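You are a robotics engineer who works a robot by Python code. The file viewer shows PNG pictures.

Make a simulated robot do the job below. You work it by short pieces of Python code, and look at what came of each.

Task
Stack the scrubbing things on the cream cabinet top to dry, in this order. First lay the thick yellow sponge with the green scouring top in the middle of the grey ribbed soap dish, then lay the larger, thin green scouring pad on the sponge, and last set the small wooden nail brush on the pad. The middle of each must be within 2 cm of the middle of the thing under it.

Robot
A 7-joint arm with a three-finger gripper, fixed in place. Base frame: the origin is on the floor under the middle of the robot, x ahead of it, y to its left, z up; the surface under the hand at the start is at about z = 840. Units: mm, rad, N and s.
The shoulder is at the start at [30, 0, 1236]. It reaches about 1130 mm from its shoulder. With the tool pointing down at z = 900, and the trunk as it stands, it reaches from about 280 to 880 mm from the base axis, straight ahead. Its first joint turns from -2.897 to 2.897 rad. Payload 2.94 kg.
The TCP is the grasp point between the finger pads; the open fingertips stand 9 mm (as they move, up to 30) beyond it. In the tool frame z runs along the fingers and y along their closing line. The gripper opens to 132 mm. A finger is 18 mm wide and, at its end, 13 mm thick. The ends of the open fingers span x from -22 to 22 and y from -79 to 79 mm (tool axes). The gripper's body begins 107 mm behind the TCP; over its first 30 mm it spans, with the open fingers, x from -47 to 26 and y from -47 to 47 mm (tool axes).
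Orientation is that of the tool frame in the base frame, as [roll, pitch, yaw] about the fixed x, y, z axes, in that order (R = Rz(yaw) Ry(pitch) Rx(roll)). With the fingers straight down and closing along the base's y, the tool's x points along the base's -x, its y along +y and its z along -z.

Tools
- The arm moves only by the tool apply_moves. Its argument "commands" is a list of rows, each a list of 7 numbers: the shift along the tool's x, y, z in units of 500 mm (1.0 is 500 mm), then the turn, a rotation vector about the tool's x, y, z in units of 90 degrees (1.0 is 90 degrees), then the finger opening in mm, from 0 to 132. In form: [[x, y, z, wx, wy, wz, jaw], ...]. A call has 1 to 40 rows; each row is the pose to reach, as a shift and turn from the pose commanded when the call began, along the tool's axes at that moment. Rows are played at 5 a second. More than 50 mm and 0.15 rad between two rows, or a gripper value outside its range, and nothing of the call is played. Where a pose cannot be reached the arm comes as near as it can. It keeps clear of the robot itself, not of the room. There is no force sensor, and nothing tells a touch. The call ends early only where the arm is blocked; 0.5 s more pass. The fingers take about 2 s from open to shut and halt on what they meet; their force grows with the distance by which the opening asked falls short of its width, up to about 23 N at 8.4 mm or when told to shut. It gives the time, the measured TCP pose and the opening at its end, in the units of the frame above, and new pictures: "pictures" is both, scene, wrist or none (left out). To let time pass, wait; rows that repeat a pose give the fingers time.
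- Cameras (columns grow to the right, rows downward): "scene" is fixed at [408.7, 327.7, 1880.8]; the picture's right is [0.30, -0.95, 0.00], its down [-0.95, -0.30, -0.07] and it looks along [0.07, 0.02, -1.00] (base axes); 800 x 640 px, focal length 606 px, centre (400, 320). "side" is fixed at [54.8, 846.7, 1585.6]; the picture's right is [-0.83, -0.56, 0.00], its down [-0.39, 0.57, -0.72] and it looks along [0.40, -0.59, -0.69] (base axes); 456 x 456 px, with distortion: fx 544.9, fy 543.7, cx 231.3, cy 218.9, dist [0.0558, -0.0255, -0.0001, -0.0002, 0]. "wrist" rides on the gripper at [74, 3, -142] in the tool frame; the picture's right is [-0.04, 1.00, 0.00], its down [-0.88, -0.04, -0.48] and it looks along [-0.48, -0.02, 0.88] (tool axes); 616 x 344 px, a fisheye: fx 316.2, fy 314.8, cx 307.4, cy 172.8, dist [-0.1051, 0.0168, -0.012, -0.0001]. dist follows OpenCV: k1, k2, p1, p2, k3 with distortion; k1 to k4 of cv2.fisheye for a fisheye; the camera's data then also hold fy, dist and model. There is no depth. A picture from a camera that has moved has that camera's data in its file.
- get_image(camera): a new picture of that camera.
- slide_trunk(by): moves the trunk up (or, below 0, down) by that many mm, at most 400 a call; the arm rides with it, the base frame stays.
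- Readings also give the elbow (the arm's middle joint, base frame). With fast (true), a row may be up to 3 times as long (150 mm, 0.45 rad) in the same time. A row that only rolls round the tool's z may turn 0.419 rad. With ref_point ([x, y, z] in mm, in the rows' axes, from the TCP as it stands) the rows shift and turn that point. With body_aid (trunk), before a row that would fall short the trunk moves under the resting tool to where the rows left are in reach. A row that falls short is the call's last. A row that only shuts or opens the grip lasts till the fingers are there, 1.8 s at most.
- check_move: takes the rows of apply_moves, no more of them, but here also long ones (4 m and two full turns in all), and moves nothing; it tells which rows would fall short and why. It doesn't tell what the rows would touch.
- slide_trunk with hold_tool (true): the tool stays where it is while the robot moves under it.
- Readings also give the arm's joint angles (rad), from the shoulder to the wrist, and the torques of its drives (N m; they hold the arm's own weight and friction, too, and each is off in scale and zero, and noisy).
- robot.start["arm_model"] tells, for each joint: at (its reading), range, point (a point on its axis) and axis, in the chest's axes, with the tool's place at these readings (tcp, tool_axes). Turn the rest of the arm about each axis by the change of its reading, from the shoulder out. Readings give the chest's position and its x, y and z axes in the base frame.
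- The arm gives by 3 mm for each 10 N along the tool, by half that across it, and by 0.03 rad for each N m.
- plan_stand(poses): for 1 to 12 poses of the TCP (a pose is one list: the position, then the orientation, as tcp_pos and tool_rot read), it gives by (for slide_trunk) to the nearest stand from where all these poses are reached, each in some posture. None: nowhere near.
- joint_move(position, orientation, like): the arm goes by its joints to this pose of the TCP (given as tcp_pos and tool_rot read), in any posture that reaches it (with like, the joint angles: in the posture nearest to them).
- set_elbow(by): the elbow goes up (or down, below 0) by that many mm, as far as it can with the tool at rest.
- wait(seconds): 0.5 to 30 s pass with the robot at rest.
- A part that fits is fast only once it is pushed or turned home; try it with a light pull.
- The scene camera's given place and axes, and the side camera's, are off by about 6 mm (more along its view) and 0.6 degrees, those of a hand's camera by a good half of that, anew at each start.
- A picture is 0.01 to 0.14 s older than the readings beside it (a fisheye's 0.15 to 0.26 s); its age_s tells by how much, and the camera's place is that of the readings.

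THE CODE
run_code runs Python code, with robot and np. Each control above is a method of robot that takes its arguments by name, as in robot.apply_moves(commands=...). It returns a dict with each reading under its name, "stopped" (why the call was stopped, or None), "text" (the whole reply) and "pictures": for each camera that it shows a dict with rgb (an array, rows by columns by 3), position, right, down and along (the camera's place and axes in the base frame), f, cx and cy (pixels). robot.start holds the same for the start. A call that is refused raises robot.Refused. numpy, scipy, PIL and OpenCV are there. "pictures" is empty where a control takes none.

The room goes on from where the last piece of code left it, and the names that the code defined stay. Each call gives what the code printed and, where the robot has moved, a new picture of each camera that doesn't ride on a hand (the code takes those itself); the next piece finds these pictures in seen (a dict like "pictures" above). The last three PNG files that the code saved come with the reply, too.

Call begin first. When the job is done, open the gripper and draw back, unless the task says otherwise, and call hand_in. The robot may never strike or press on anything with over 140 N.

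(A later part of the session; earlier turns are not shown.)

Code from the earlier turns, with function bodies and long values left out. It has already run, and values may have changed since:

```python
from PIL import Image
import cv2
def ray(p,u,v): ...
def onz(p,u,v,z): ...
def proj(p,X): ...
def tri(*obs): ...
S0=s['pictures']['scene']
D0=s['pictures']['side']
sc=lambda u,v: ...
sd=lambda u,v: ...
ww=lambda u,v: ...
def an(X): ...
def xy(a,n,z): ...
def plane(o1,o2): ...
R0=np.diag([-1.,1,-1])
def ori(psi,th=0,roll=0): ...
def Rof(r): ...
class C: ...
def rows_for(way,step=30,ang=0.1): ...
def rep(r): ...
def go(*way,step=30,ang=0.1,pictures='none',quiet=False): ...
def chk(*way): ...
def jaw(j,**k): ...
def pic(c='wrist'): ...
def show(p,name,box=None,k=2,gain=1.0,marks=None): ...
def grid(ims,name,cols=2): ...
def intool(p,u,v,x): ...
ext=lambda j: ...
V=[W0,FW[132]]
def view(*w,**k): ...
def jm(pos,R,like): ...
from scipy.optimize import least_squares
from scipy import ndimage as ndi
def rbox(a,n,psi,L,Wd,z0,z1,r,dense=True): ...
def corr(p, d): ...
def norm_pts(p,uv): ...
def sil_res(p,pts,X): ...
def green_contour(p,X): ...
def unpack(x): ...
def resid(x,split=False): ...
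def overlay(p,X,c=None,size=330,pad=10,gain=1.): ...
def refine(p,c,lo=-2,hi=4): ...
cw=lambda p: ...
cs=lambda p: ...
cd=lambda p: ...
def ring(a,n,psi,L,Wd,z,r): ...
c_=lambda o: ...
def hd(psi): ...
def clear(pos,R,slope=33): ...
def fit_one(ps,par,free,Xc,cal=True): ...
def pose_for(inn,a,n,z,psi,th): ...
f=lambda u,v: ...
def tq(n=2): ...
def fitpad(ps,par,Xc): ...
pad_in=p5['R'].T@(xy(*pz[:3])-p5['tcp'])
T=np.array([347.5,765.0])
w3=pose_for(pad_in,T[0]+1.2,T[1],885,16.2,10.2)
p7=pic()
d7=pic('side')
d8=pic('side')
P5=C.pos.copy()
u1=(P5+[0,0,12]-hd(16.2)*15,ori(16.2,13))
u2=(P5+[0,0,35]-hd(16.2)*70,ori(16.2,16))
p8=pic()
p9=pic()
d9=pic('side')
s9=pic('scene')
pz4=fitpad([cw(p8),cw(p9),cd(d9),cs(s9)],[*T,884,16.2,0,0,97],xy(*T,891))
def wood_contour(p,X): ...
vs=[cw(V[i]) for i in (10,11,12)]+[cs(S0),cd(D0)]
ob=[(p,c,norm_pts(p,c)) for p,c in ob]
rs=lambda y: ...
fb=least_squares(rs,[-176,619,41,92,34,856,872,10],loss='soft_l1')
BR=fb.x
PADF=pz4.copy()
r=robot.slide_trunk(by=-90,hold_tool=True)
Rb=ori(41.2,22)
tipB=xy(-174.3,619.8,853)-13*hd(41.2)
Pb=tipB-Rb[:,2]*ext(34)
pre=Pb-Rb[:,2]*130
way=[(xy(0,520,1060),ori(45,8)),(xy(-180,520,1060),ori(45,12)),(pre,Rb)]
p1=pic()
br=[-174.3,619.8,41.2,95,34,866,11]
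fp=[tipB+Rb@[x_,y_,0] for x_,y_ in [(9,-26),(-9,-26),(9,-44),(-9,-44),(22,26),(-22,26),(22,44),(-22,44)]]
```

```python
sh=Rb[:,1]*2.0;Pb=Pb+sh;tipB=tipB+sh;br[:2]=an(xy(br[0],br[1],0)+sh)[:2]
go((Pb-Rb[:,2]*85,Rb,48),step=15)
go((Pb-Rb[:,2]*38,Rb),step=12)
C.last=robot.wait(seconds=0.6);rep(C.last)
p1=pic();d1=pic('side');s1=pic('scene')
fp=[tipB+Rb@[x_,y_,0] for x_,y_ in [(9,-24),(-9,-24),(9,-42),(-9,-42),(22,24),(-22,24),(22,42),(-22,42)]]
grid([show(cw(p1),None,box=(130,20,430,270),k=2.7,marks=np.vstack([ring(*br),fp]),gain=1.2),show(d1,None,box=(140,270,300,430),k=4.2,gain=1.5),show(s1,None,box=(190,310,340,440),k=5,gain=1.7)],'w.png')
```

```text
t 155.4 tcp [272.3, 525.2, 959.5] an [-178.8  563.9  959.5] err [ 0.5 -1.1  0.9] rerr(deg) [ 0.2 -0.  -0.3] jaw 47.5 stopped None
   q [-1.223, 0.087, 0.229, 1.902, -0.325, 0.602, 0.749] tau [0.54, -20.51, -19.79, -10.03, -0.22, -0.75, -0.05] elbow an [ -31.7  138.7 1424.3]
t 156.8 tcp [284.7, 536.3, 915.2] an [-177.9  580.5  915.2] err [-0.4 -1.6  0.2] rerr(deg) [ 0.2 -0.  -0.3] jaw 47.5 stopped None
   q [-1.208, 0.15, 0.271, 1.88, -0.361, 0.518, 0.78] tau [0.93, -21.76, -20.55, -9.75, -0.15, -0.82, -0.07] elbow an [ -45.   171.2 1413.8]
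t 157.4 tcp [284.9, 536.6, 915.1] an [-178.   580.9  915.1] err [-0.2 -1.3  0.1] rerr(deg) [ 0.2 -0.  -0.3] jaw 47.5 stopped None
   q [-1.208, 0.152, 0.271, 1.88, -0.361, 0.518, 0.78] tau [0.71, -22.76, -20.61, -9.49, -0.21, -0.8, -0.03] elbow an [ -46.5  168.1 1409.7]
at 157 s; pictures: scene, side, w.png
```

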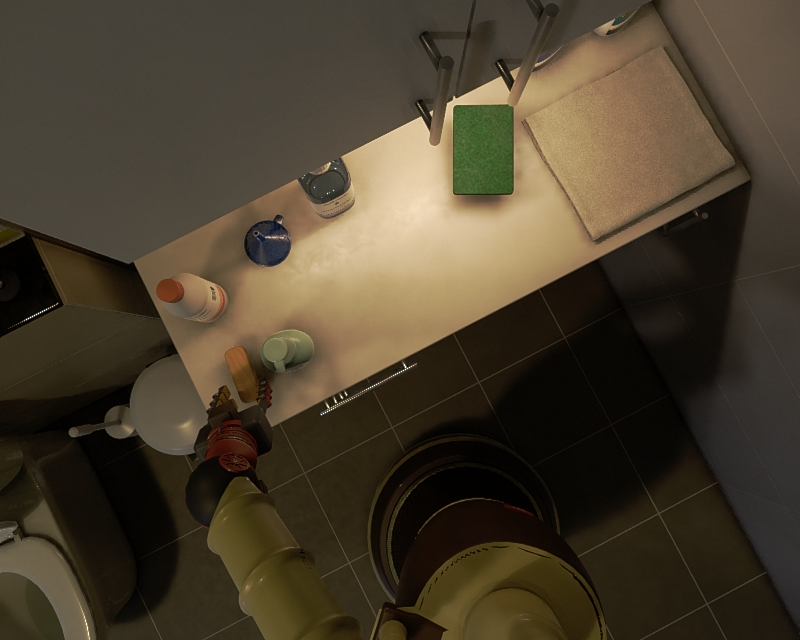

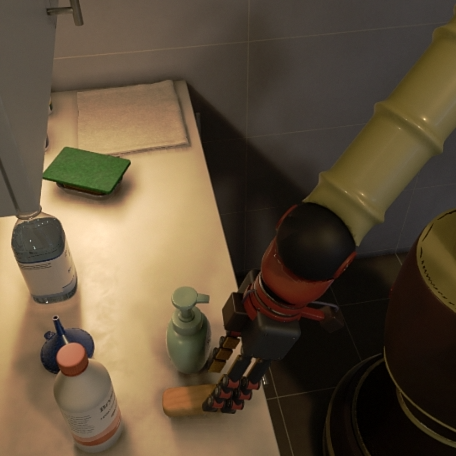

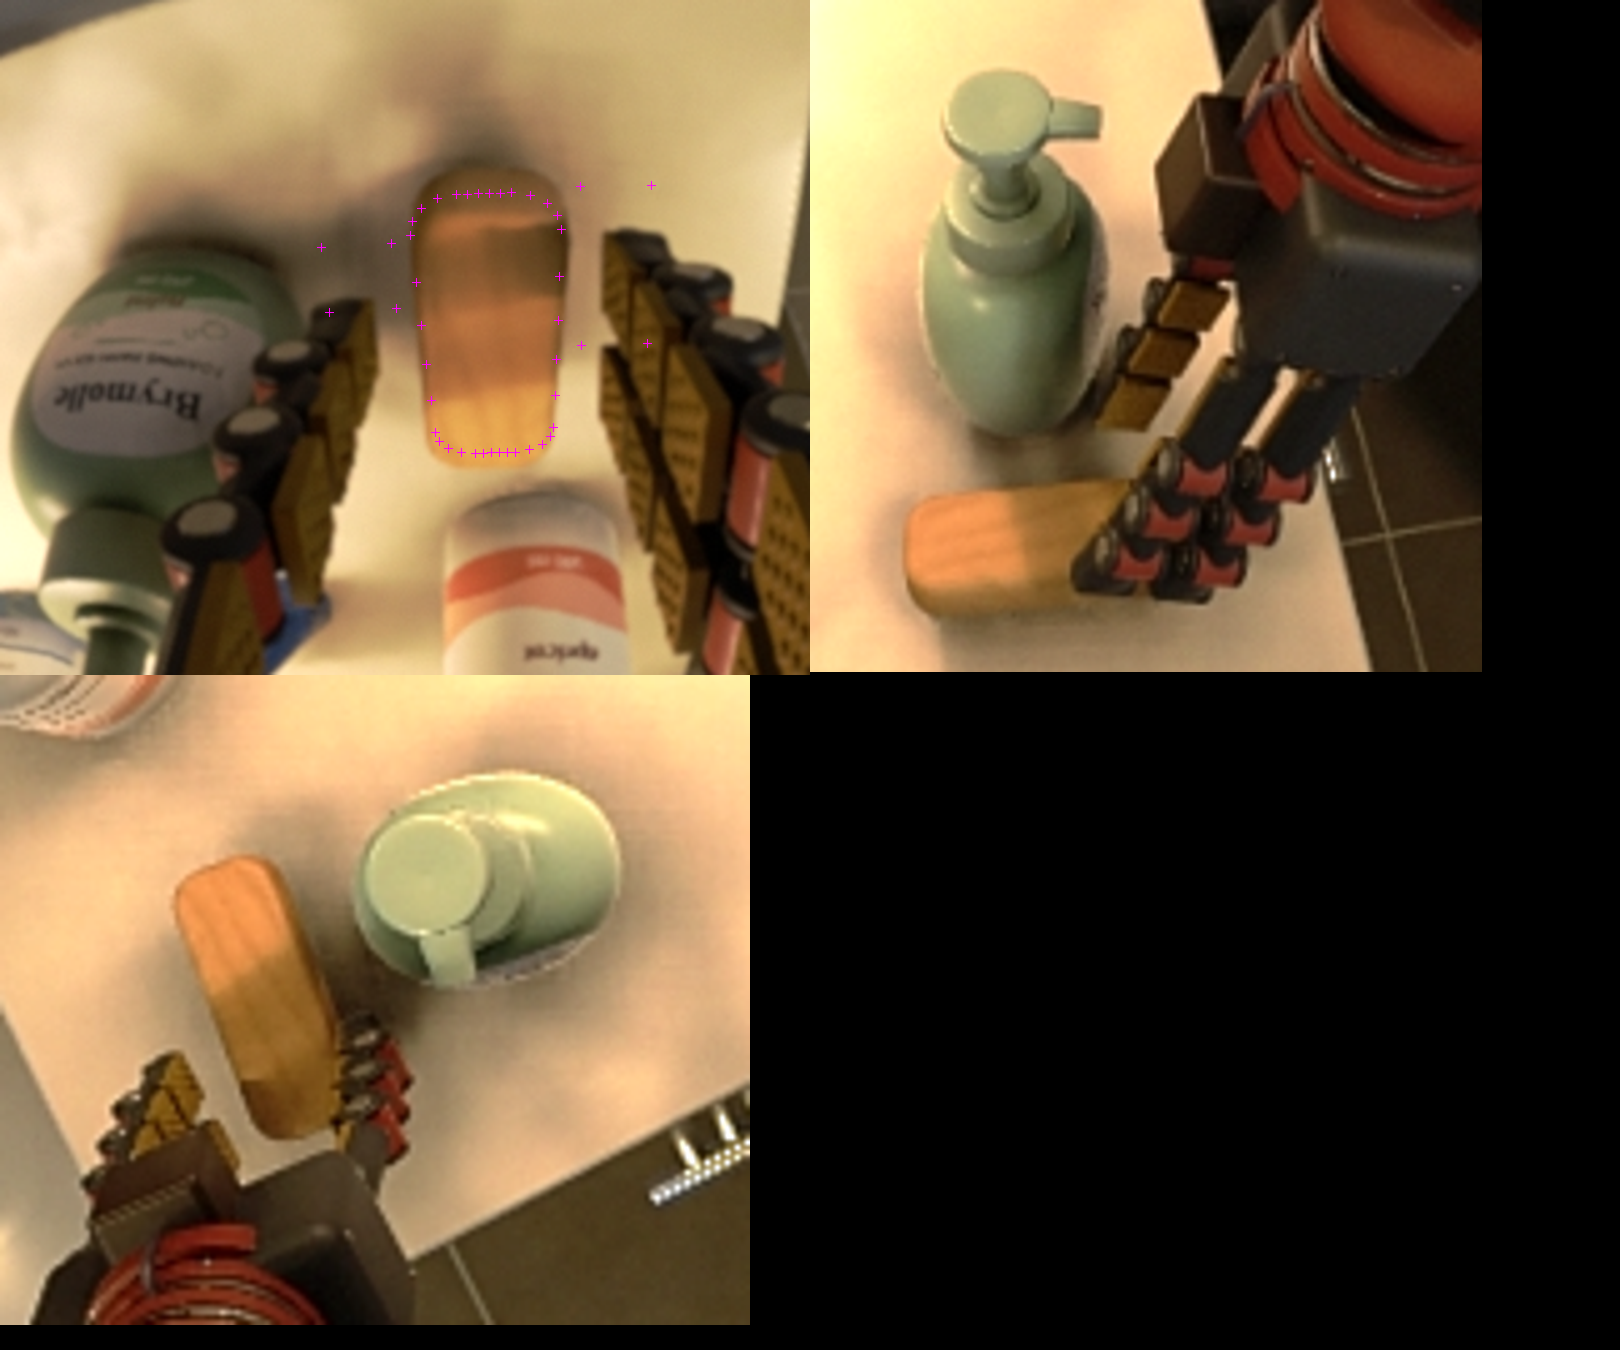

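```python
sh=Rb[:,1]*1.0;Pb=Pb+sh
go((Pb,Rb),step=7)
C.last=robot.wait(seconds=0.5);p1=pic();s1=pic('scene')
jaw(24,quiet=True);C.last=robot.wait(seconds=1.2);rep(C.last)
p2=pic();d2=pic('side')
G_tcp=np.array(C.last['tcp_pos']);G_R=Rof(C.last)
grid([show(cw(p1),None,box=(160,40,440,270),k=2.8,gain=1.2),show(cw(p2),None,box=(160,40,440,270),k=2.8,gain=1.2,marks=ring(*br)),show(d2,None,box=(140,300,290,440),k=4.6,gain=1.5),show(s1,None,box=(190,310,340,440),k=5,gain=1.7)],'w.png')
```

```text
t 159.1 tcp [295.6, 546.8, 880.4] an [-177.6  595.7  880.4] err [ 0.5 -1.3  0.6] rerr(deg) [ 0.2 -0.  -0.3] jaw 47.5 stopped None
   q [-1.196, 0.209, 0.304, 1.852, -0.4, 0.457, 0.812] tau [0.26, -24.32, -20.9, -9.01, -0.26, -0.85, -0.02] elbow an [ -52.   196.7 1395.3]
t 161.7 tcp [295.7, 546.7, 880.7] an [-177.5  595.7  880.7] err [ 0.6 -1.4  0.9] rerr(deg) [ 0.1  0.  -0.1] jaw 35.9 stopped None
   q [-1.194, 0.209, 0.304, 1.85, -0.396, 0.459, 0.808] tau [0.83, -23.71, -20.79, -8.8, -0.17, -0.73, -0.06] elbow an [ -52.   196.7 1395.3]
at 162 s; pictures: scene, side, w.png
```

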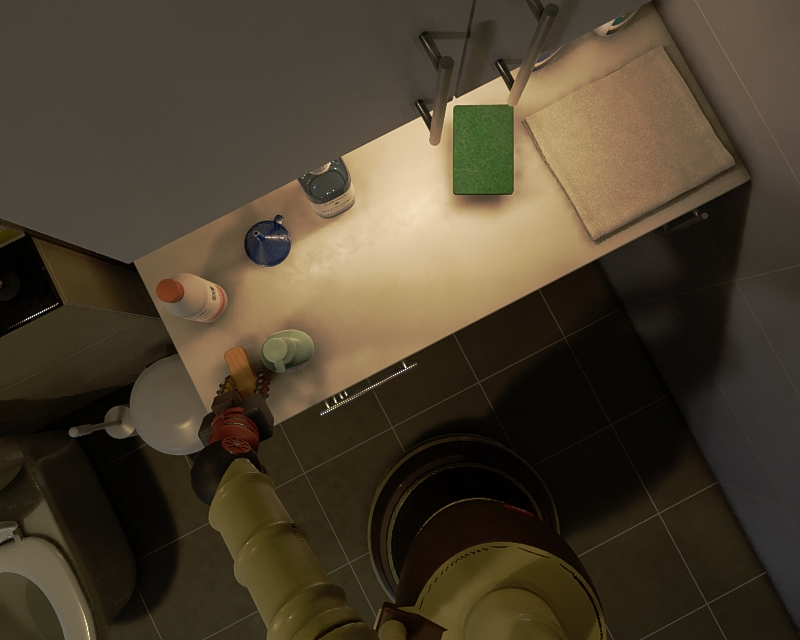

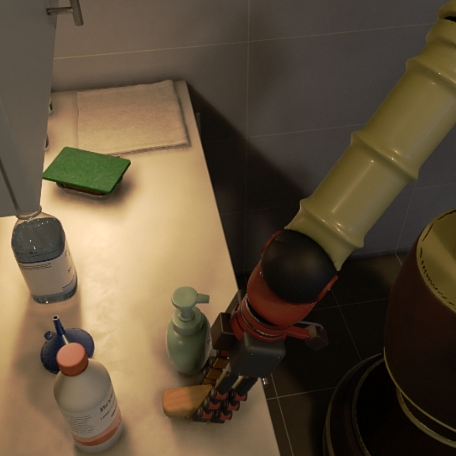

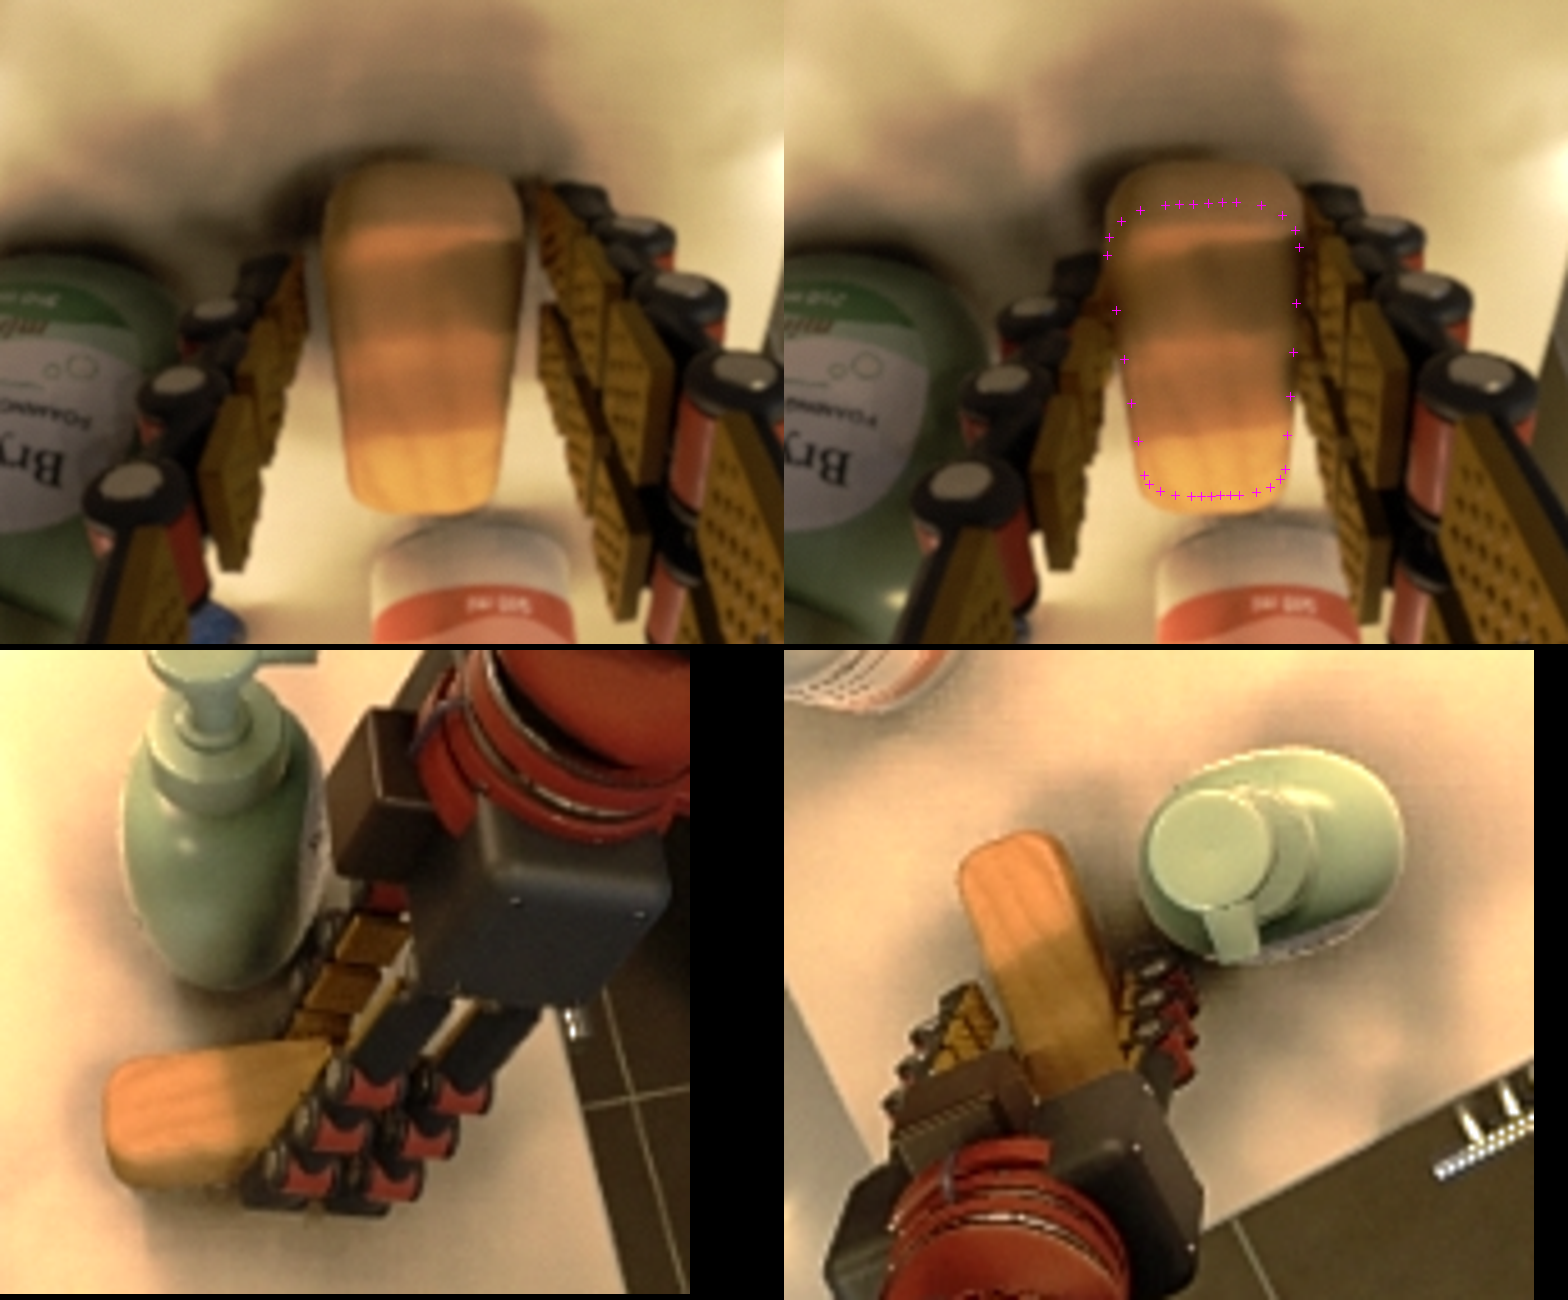

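```python
br_in=G_R.T@(xy(br[0]-0.5,br[1]+0.5,840)-G_tcp);print(br_in)
go((Pb+[0,0,12],Rb),step=4)
go(pose_for(br_in,-180,605,920,41.2,22),pose_for(br_in,-180,595,1015,41.2,20),step=20)
C.last=robot.wait(seconds=0.6);rep(C.last)
p3=pic();d3=pic('side')
grid([show(p2,None,box=(160,40,440,270),k=2.8,gain=1.2),show(p3,None,box=(160,40,440,270),k=2.8,gain=1.2),show(d3,None,box=(140,270,300,410),k=4.6,gain=1.5)],'w.png')
```

```text
[-7.7  0.9 47. ]
t 162.6 tcp [295.0, 548.2, 891.9] an [-179.   596.2  891.9] err [-0.1  0.1  0.1] rerr(deg) [ 0.1  0.  -0.1] jaw 35.9 stopped None
   q [-1.196, 0.199, 0.291, 1.848, -0.377, 0.483, 0.789] tau [0.14, -23.48, -20.98, -9.44, -0.17, -0.76, -0.04] elbow an [ -52.   190.6 1400.9]
t 164.9 tcp [275.8, 532.5, 1056.3] an [-181.5  571.6 1056.3] err [-0.7  0.5 -0.3] rerr(deg) [-0.1  0.   0. ] jaw 35.9 stopped None
   q [-1.213, 0.07, 0.143, 1.766, -0.22, 0.862, 0.613] tau [0.27, -20.52, -19.89, -11.47, -0.3, -0.97, 0.0] elbow an [ -22.8  116.4 1436.6]
t 165.5 tcp [275.8, 532.8, 1055.8] an [-181.7  571.8 1055.8] err [-0.7  0.8 -0.8] rerr(deg) [-0.1  0.   0. ] jaw 35.9 stopped None
   q [-1.215, 0.07, 0.143, 1.768, -0.22, 0.86, 0.614] tau [0.62, -20.32, -20.38, -11.16, -0.22, -0.86, -0.02] elbow an [ -22.8  116.4 1436.6]
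at 165 s; pictures: scene, side, w.png
```

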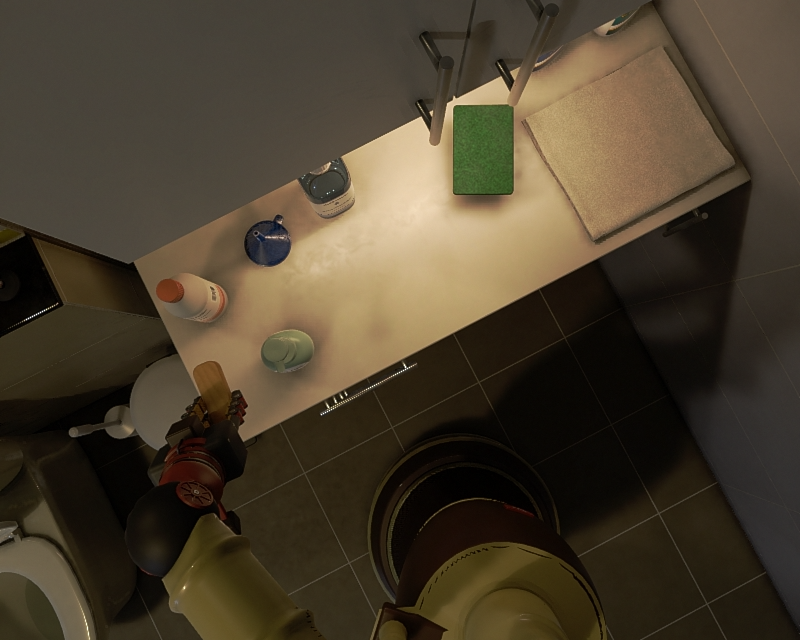

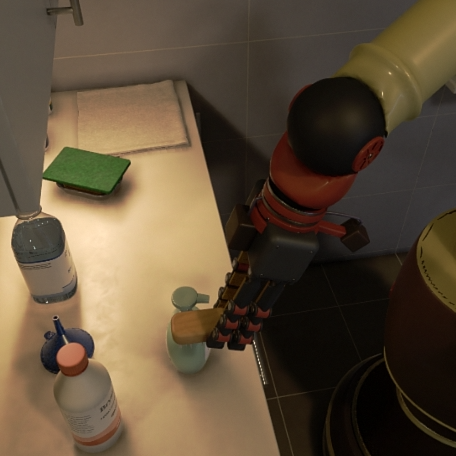

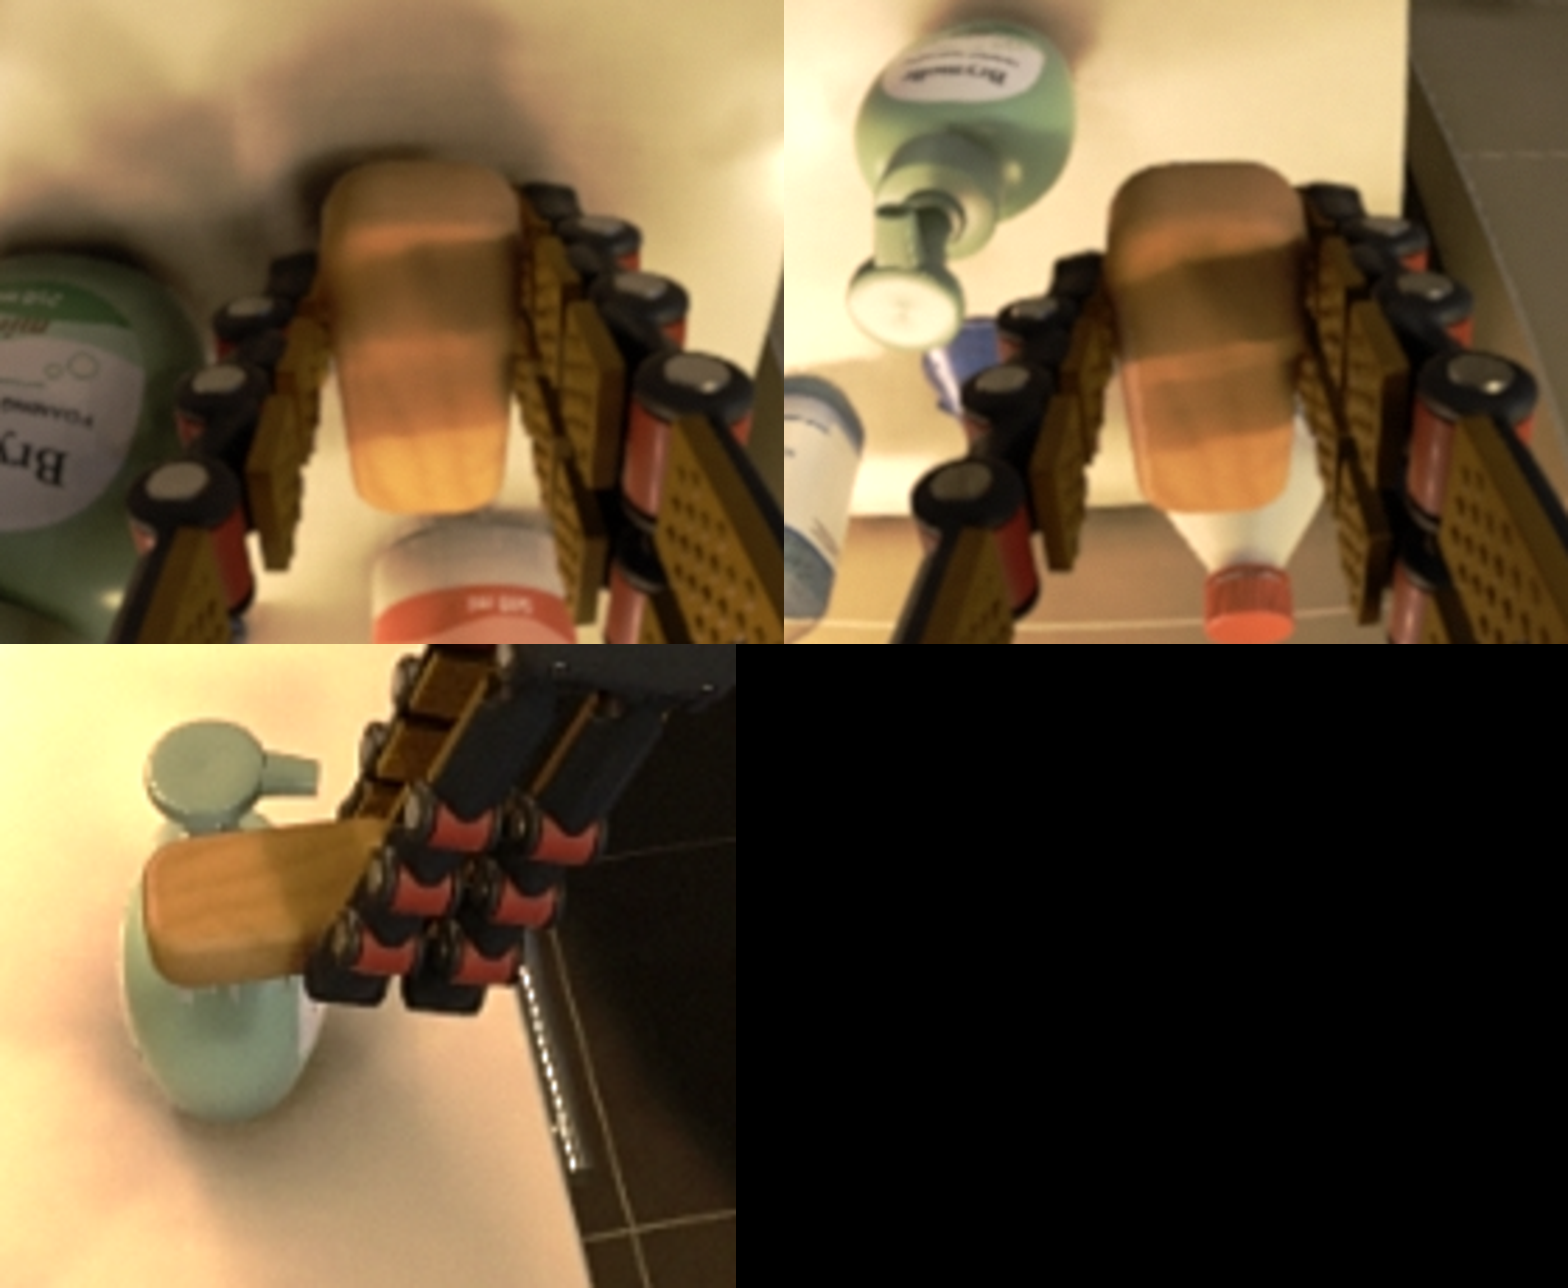

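```python
Rpad=ori(PADF[3],PADF[4],PADF[5])@R0
Rt=Rpad@ori(0,22)
top=xy(PADF[0],PADF[1],PADF[2]+7)
over=lambda h:(top+[0,0,h]-Rt@br_in,Rt)
way=[pose_for(br_in,-180,595,1025,41.2,20),pose_for(br_in,20,605,1025,35,20),pose_for(br_in,180,630,950,22,22)]
way2=[(over(22)[0]-hd(17)*95,Rt),over(12)]
for w in way+way2+[over(0)]:print(an(w[0]),clear(*w,slope=25))
chk(*way,*way2,over(0))
go(*way,step=25)
go(*way2,step=15)
C.last=robot.wait(seconds=0.6);rep(C.last)
p4=pic();d4=pic('side')
mk=np.vstack([ring(PADF[0],PADF[1],PADF[3],148.5,98,PADF[2]+7,6),top])
grid([show(cw(p4),None,box=(160,40,440,290),k=2.8,marks=mk),show(d4,None,box=(30,0,210,220),k=3.5,gain=1.3)],'w.png')
```

```text
[-180.6  571.7 1066.6] (193, 384)
[  16.9  581.9 1066.6] (182, 220)
[171.2 606.9 990.7] (171, 146)
[290.3 660.5 954.6] (130, 95)
[334.9 744.4 944.6] (51, 28)
[334.9 744.4 932.6] (55, 37)
every row is in reach
t 169.2 tcp [548.5, 307.5, 992.7] an [170.4 605.3 992.7] err [-1.7 -0.6  2. ] rerr(deg) [ 0.1 -0.1 -0.1] jaw 35.9 stopped None
   q [-0.564, 0.082, 0.23, 1.819, -0.112, 0.628, 0.257] tau [0.82, -20.71, -20.42, -10.96, -0.07, -1.13, -0.07] elbow an [  49.9  144.5 1428. ]
t 173.2 tcp [762.7, 289.4, 943.3] an [334.7 743.9 943.3] err [-0.5 -0.2 -1.3] rerr(deg) [-0.3 -0.2 -0.1] jaw 35.9 stopped None
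   q [-0.405, 0.532, 0.173, 1.333, -0.138, 0.702, 0.185] tau [0.23, -33.15, -25.73, -11.25, -0.13, -1.04, -0.02] elbow an [ 127.9  291.  1346.8]
t 173.8 tcp [764.8, 290.6, 945.1] an [335.3 746.3 945.1] err [1.6 1.  0.5] rerr(deg) [-0.3 -0.2 -0.1] jaw 35.9 stopped None
   q [-0.405, 0.532, 0.173, 1.332, -0.138, 0.703, 0.185] tau [0.95, -33.68, -25.4, -10.84, -0.1, -1.05, -0.03] elbow an [ 131.2  289.  1344.3]
at 174 s; pictures: scene, side, w.png
```

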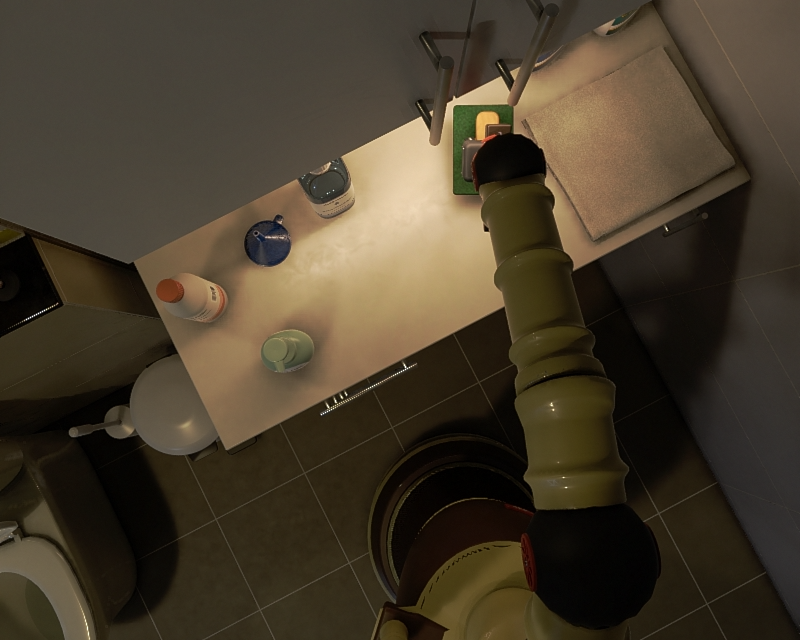

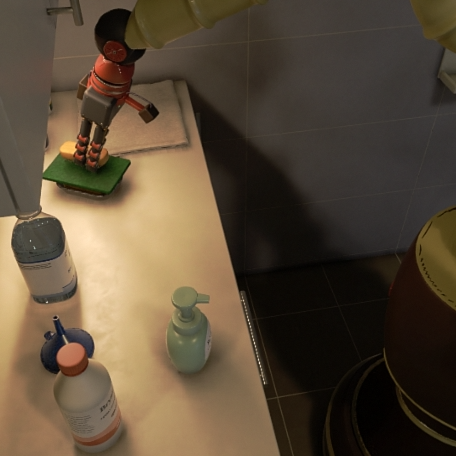

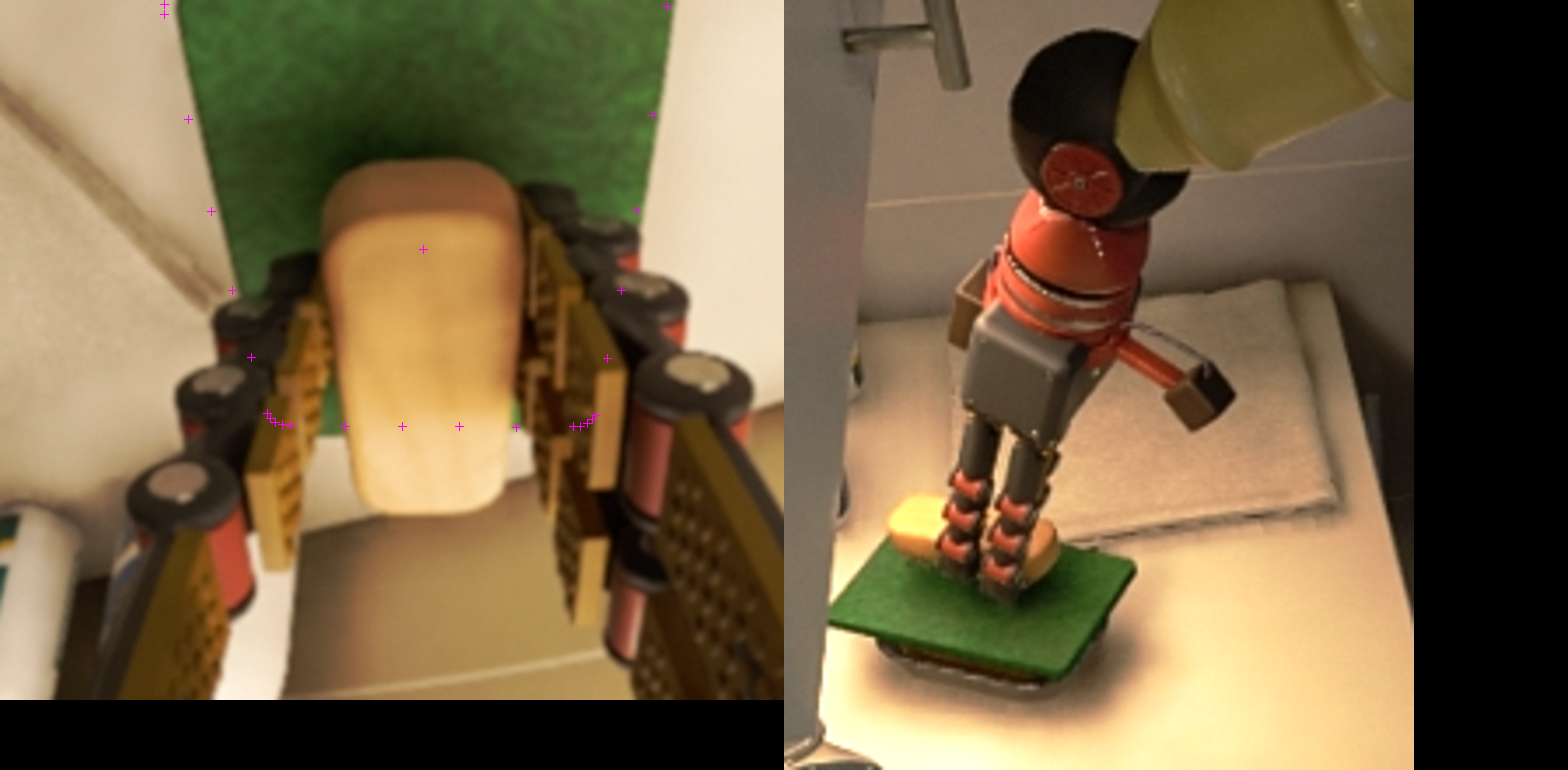

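```python
top=top+Rt[:,1]*1.2
go(over(5),step=3,quiet=True);t0=tq(3)
for h in (2,0,-1.5):
    go(over(h),step=2,quiet=True);t=tq(3);d=t-t0
    print(h,an(C.last['tcp_pos']),C.last['grip_width'],d.round(2).tolist())
    if d[1]>0.8 and d[2]>0.6:break
p5=pic();d5=pic('side')
grid([show(cw(p5),None,box=(160,20,440,270),k=2.8),show(d5,None,box=(40,125,140,205),k=7.7,gain=1.3)],'w.png')
```

```text
2 [333.4 744.9 934.8] 35.9 [0.08, -0.23, -0.16, -0.04, 0.0, -0.01, -0.03]
0 [332.5 744.4 932.9] 35.9 [0.0, -0.13, 0.09, 0.03, 0.02, 0.0, -0.03]
-1.5 [332.9 746.1 932.4] 35.9 [-0.03, -0.02, 0.17, 0.21, 0.0, 0.03, -0.04]
at 184 s; pictures: scene, side, w.png
```

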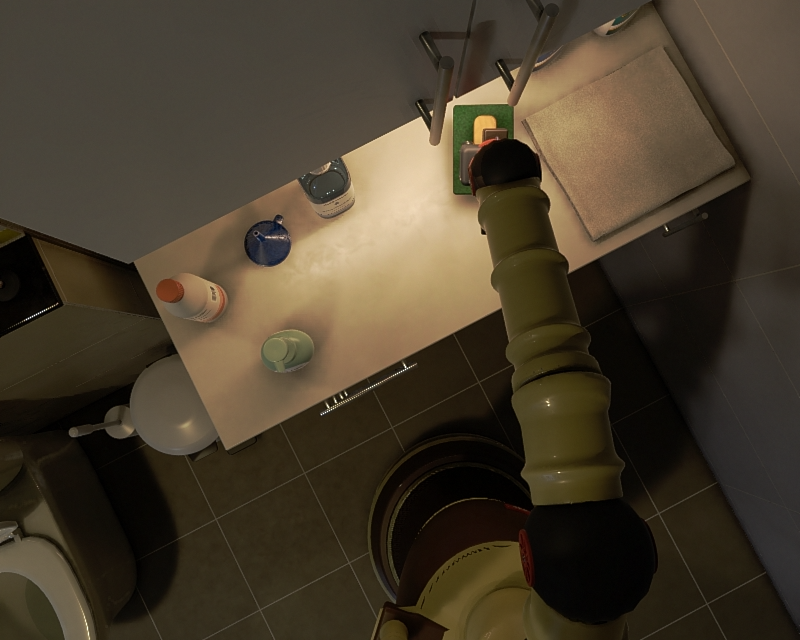

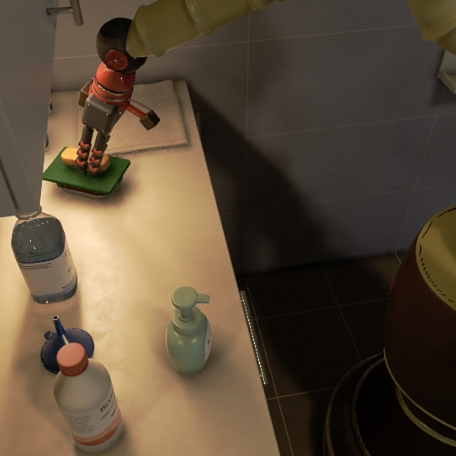

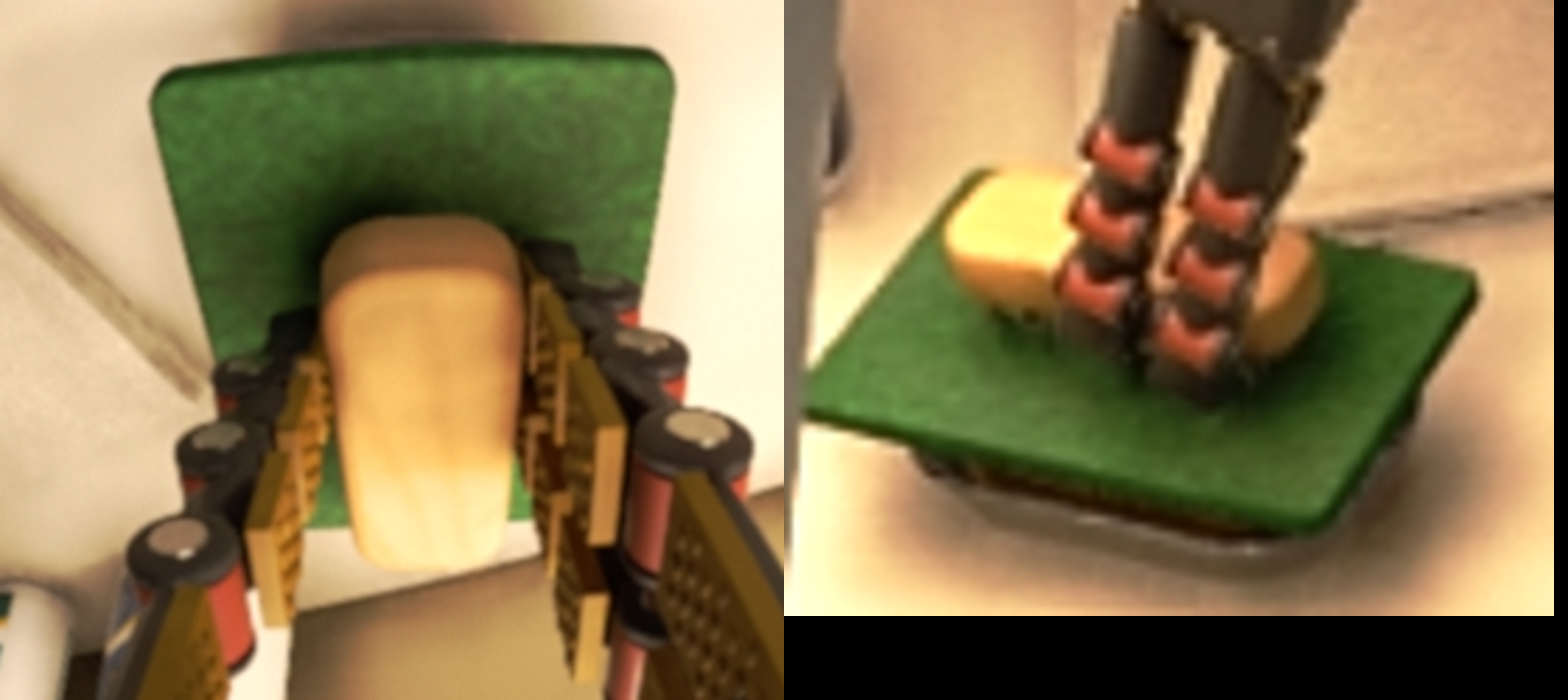

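```python
for j in (34,42,52,70): jaw(j,quiet=True)
C.last=robot.wait(seconds=1);rep(C.last)
p6=pic();d6=pic('side')
P5=C.pos.copy()
u1=(P5-Rt[:,2]*22-hd(17)*8,Rt);u2=(P5-Rt[:,2]*50-hd(17)*50,Rt)
print(clear(*u1,slope=25),clear(*u2,slope=25))
grid([show(cw(p6),None,box=(160,20,440,270),k=2.8),show(d6,None,box=(40,125,140,205),k=7.7,gain=1.3)],'w.png')
```

```text
t 188.3 tcp [761.9, 290.9, 933.6] an [333.  744.4 933.6] err [-0.9  0.2  2.6] rerr(deg) [-0.2  0.2  0. ] jaw 69.7 stopped None
   q [-0.407, 0.539, 0.182, 1.337, -0.138, 0.689, 0.188] tau [0.9, -33.75, -25.19, -10.88, -0.09, -1.03, -0.02] elbow an [ 131.2  294.7 1342.6]
(62, 36) (100, 69)
at 188 s; pictures: scene, side, w.png
```

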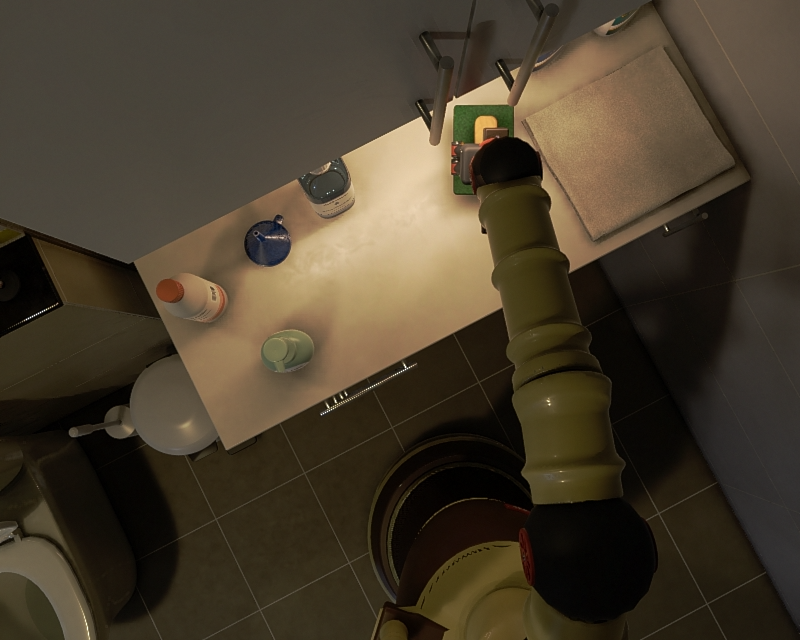

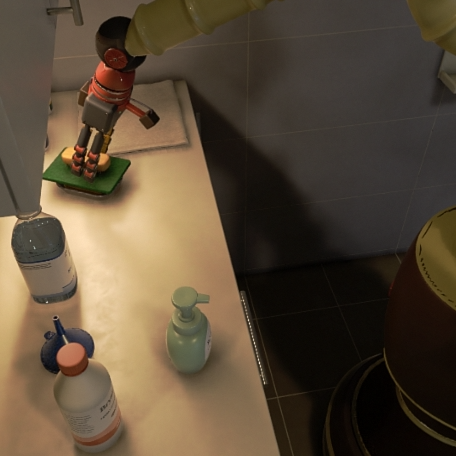

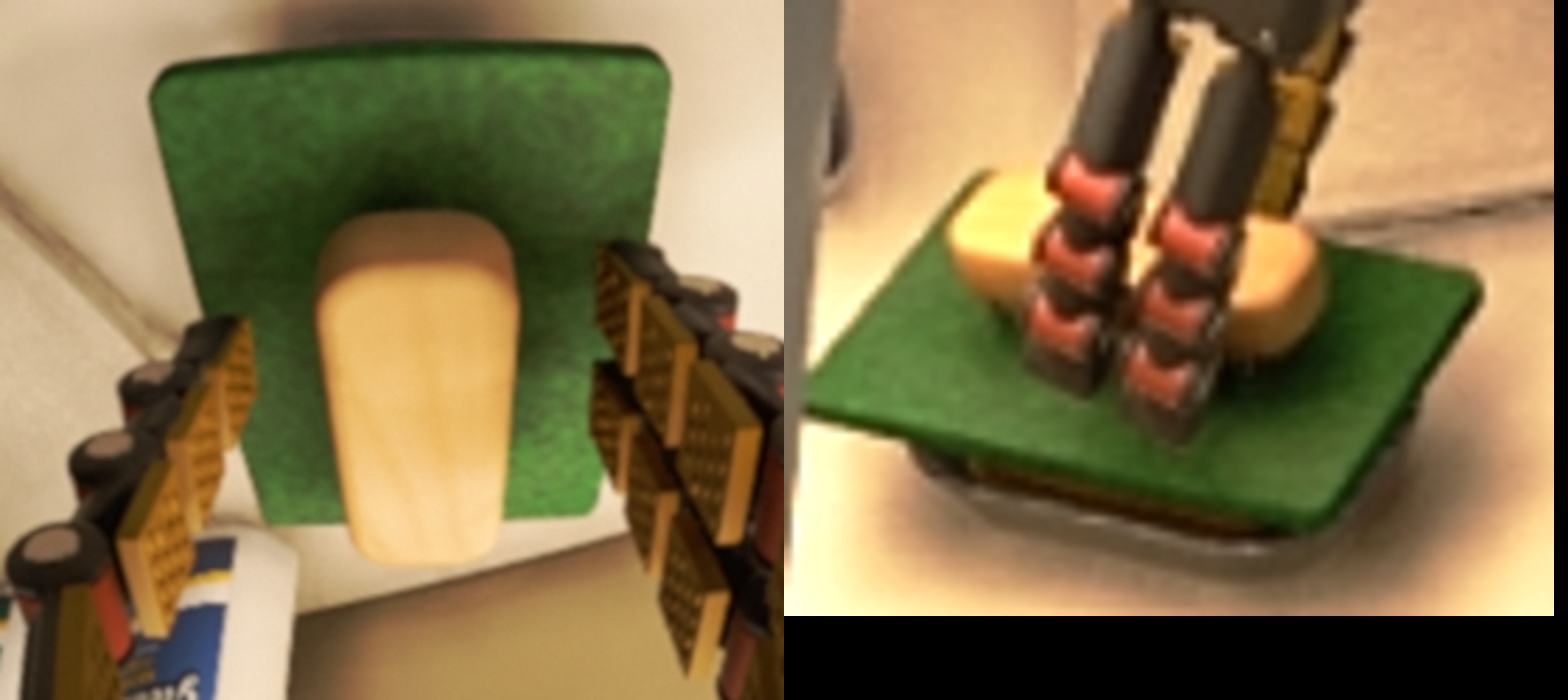

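```python
go(u1,u2,step=10)
go((C.pos-hd(17)*50,ori(17,26),132),step=15)
C.last=robot.wait(seconds=1.2);pa=pic()
go((xy(215,640,925),ori(-3,32)),step=20)
C.last=robot.wait(seconds=0.6);pb=pic()
go((xy(170,540,1060),ori(20,5)),step=25)
C.last=robot.wait(seconds=5);rep(C.last)
pc=pic();sF=pic('scene');dF=pic('side')
pzF=fitpad([cw(pc),cd(dF),cs(sF)],PADF,top-hd(17)*62)
brF=[pzF[0],pzF[1],17,95,35,pzF[2]+7+24,11]
grid([overlay(cs(sF),ring(*brF),size=520,pad=25),overlay(cd(dF),ring(*brF),size=520,pad=28),overlay(cw(pc),ring(*brF),size=520,pad=25),overlay(cw(pa),ring(*brF),size=520,pad=50),overlay(cw(pb),ring(*brF),size=520,pad=50)],'w.png',3)
df=np.abs(cv2.GaussianBlur(sF['rgb'].astype(np.float32),(0,0),1)-cv2.GaussianBlur(S0['rgb'].astype(np.float32),(0,0),1)).max(2)
Image.fromarray(np.clip(df*4,0,255).astype(np.uint8)).save('df.png')
```

```text
t 190.6 tcp [694.7, 273.0, 977.3] an [298.2 684.3 977.3] err [-0.9  0.6  0.4] rerr(deg) [-0.2  0.1  0. ] jaw 69.7 stopped None
   q [-0.424, 0.34, 0.209, 1.517, -0.148, 0.681, 0.213] tau [0.81, -28.53, -23.96, -10.82, -0.02, -0.96, -0.05] elbow an [  99.8  232.8 1390.1]
t 192.1 tcp [647.2, 257.2, 978.0] an [275.8 639.5 978. ] err [-0.6 -0.6  1.1] rerr(deg) [0.1 0.2 0. ] jaw 131.9 stopped None
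   q [-0.415, 0.188, 0.262, 1.693, -0.096, 0.546, 0.192] tau [0.38, -24.94, -22.24, -10.65, 0.06, -1.03, -0.03] elbow an [  86.   186.4 1411.4]
t 194.6 tcp [605.7, 299.0, 926.0] an [216.9 639.7 926. ] err [ 1.1 -1.5  1. ] rerr(deg) [ 0.  -0.1 -0.1] jaw 131.9 stopped None
   q [-0.616, 0.134, 0.438, 1.712, -0.74, 0.511, 1.262] tau [1.07, -24.84, -22.54, -9.63, -0.35, -0.69, -0.08] elbow an [  52.7  204.7 1394.3]
t 197.6 tcp [502.4, 263.2, 1060.6] an [ 169.1  541.4 1060.6] err [0.4 1.6 0.6] rerr(deg) [-0.1  0.2 -0.1] jaw 131.9 stopped None
   q [-0.511, 0.077, 0.169, 1.688, -0.014, 1.121, 0.169] tau [1.12, -21.08, -19.67, -10.61, 0.14, -0.44, -0.05] elbow an [  53.4  129.6 1434.9]
t 202.6 tcp [502.3, 263.2, 1060.8] an [ 169.1  541.3 1060.8] err [0.3 1.6 0.8] rerr(deg) [-0.1  0.2 -0. ] jaw 131.9 stopped None
   q [-0.513, 0.077, 0.169, 1.688, -0.014, 1.121, 0.169] tau [0.67, -20.76, -19.79, -10.45, 0.08, -0.34, -0.06] elbow an [  49.6  127.7 1439.2]
pad a,n,zbottom,psi,pitch,roll,W [349.8 766.9 883.   17.2   1.1  -1.9  98.4] med 0.32
at 203 s; pictures: scene, side, w.png, df.png
```

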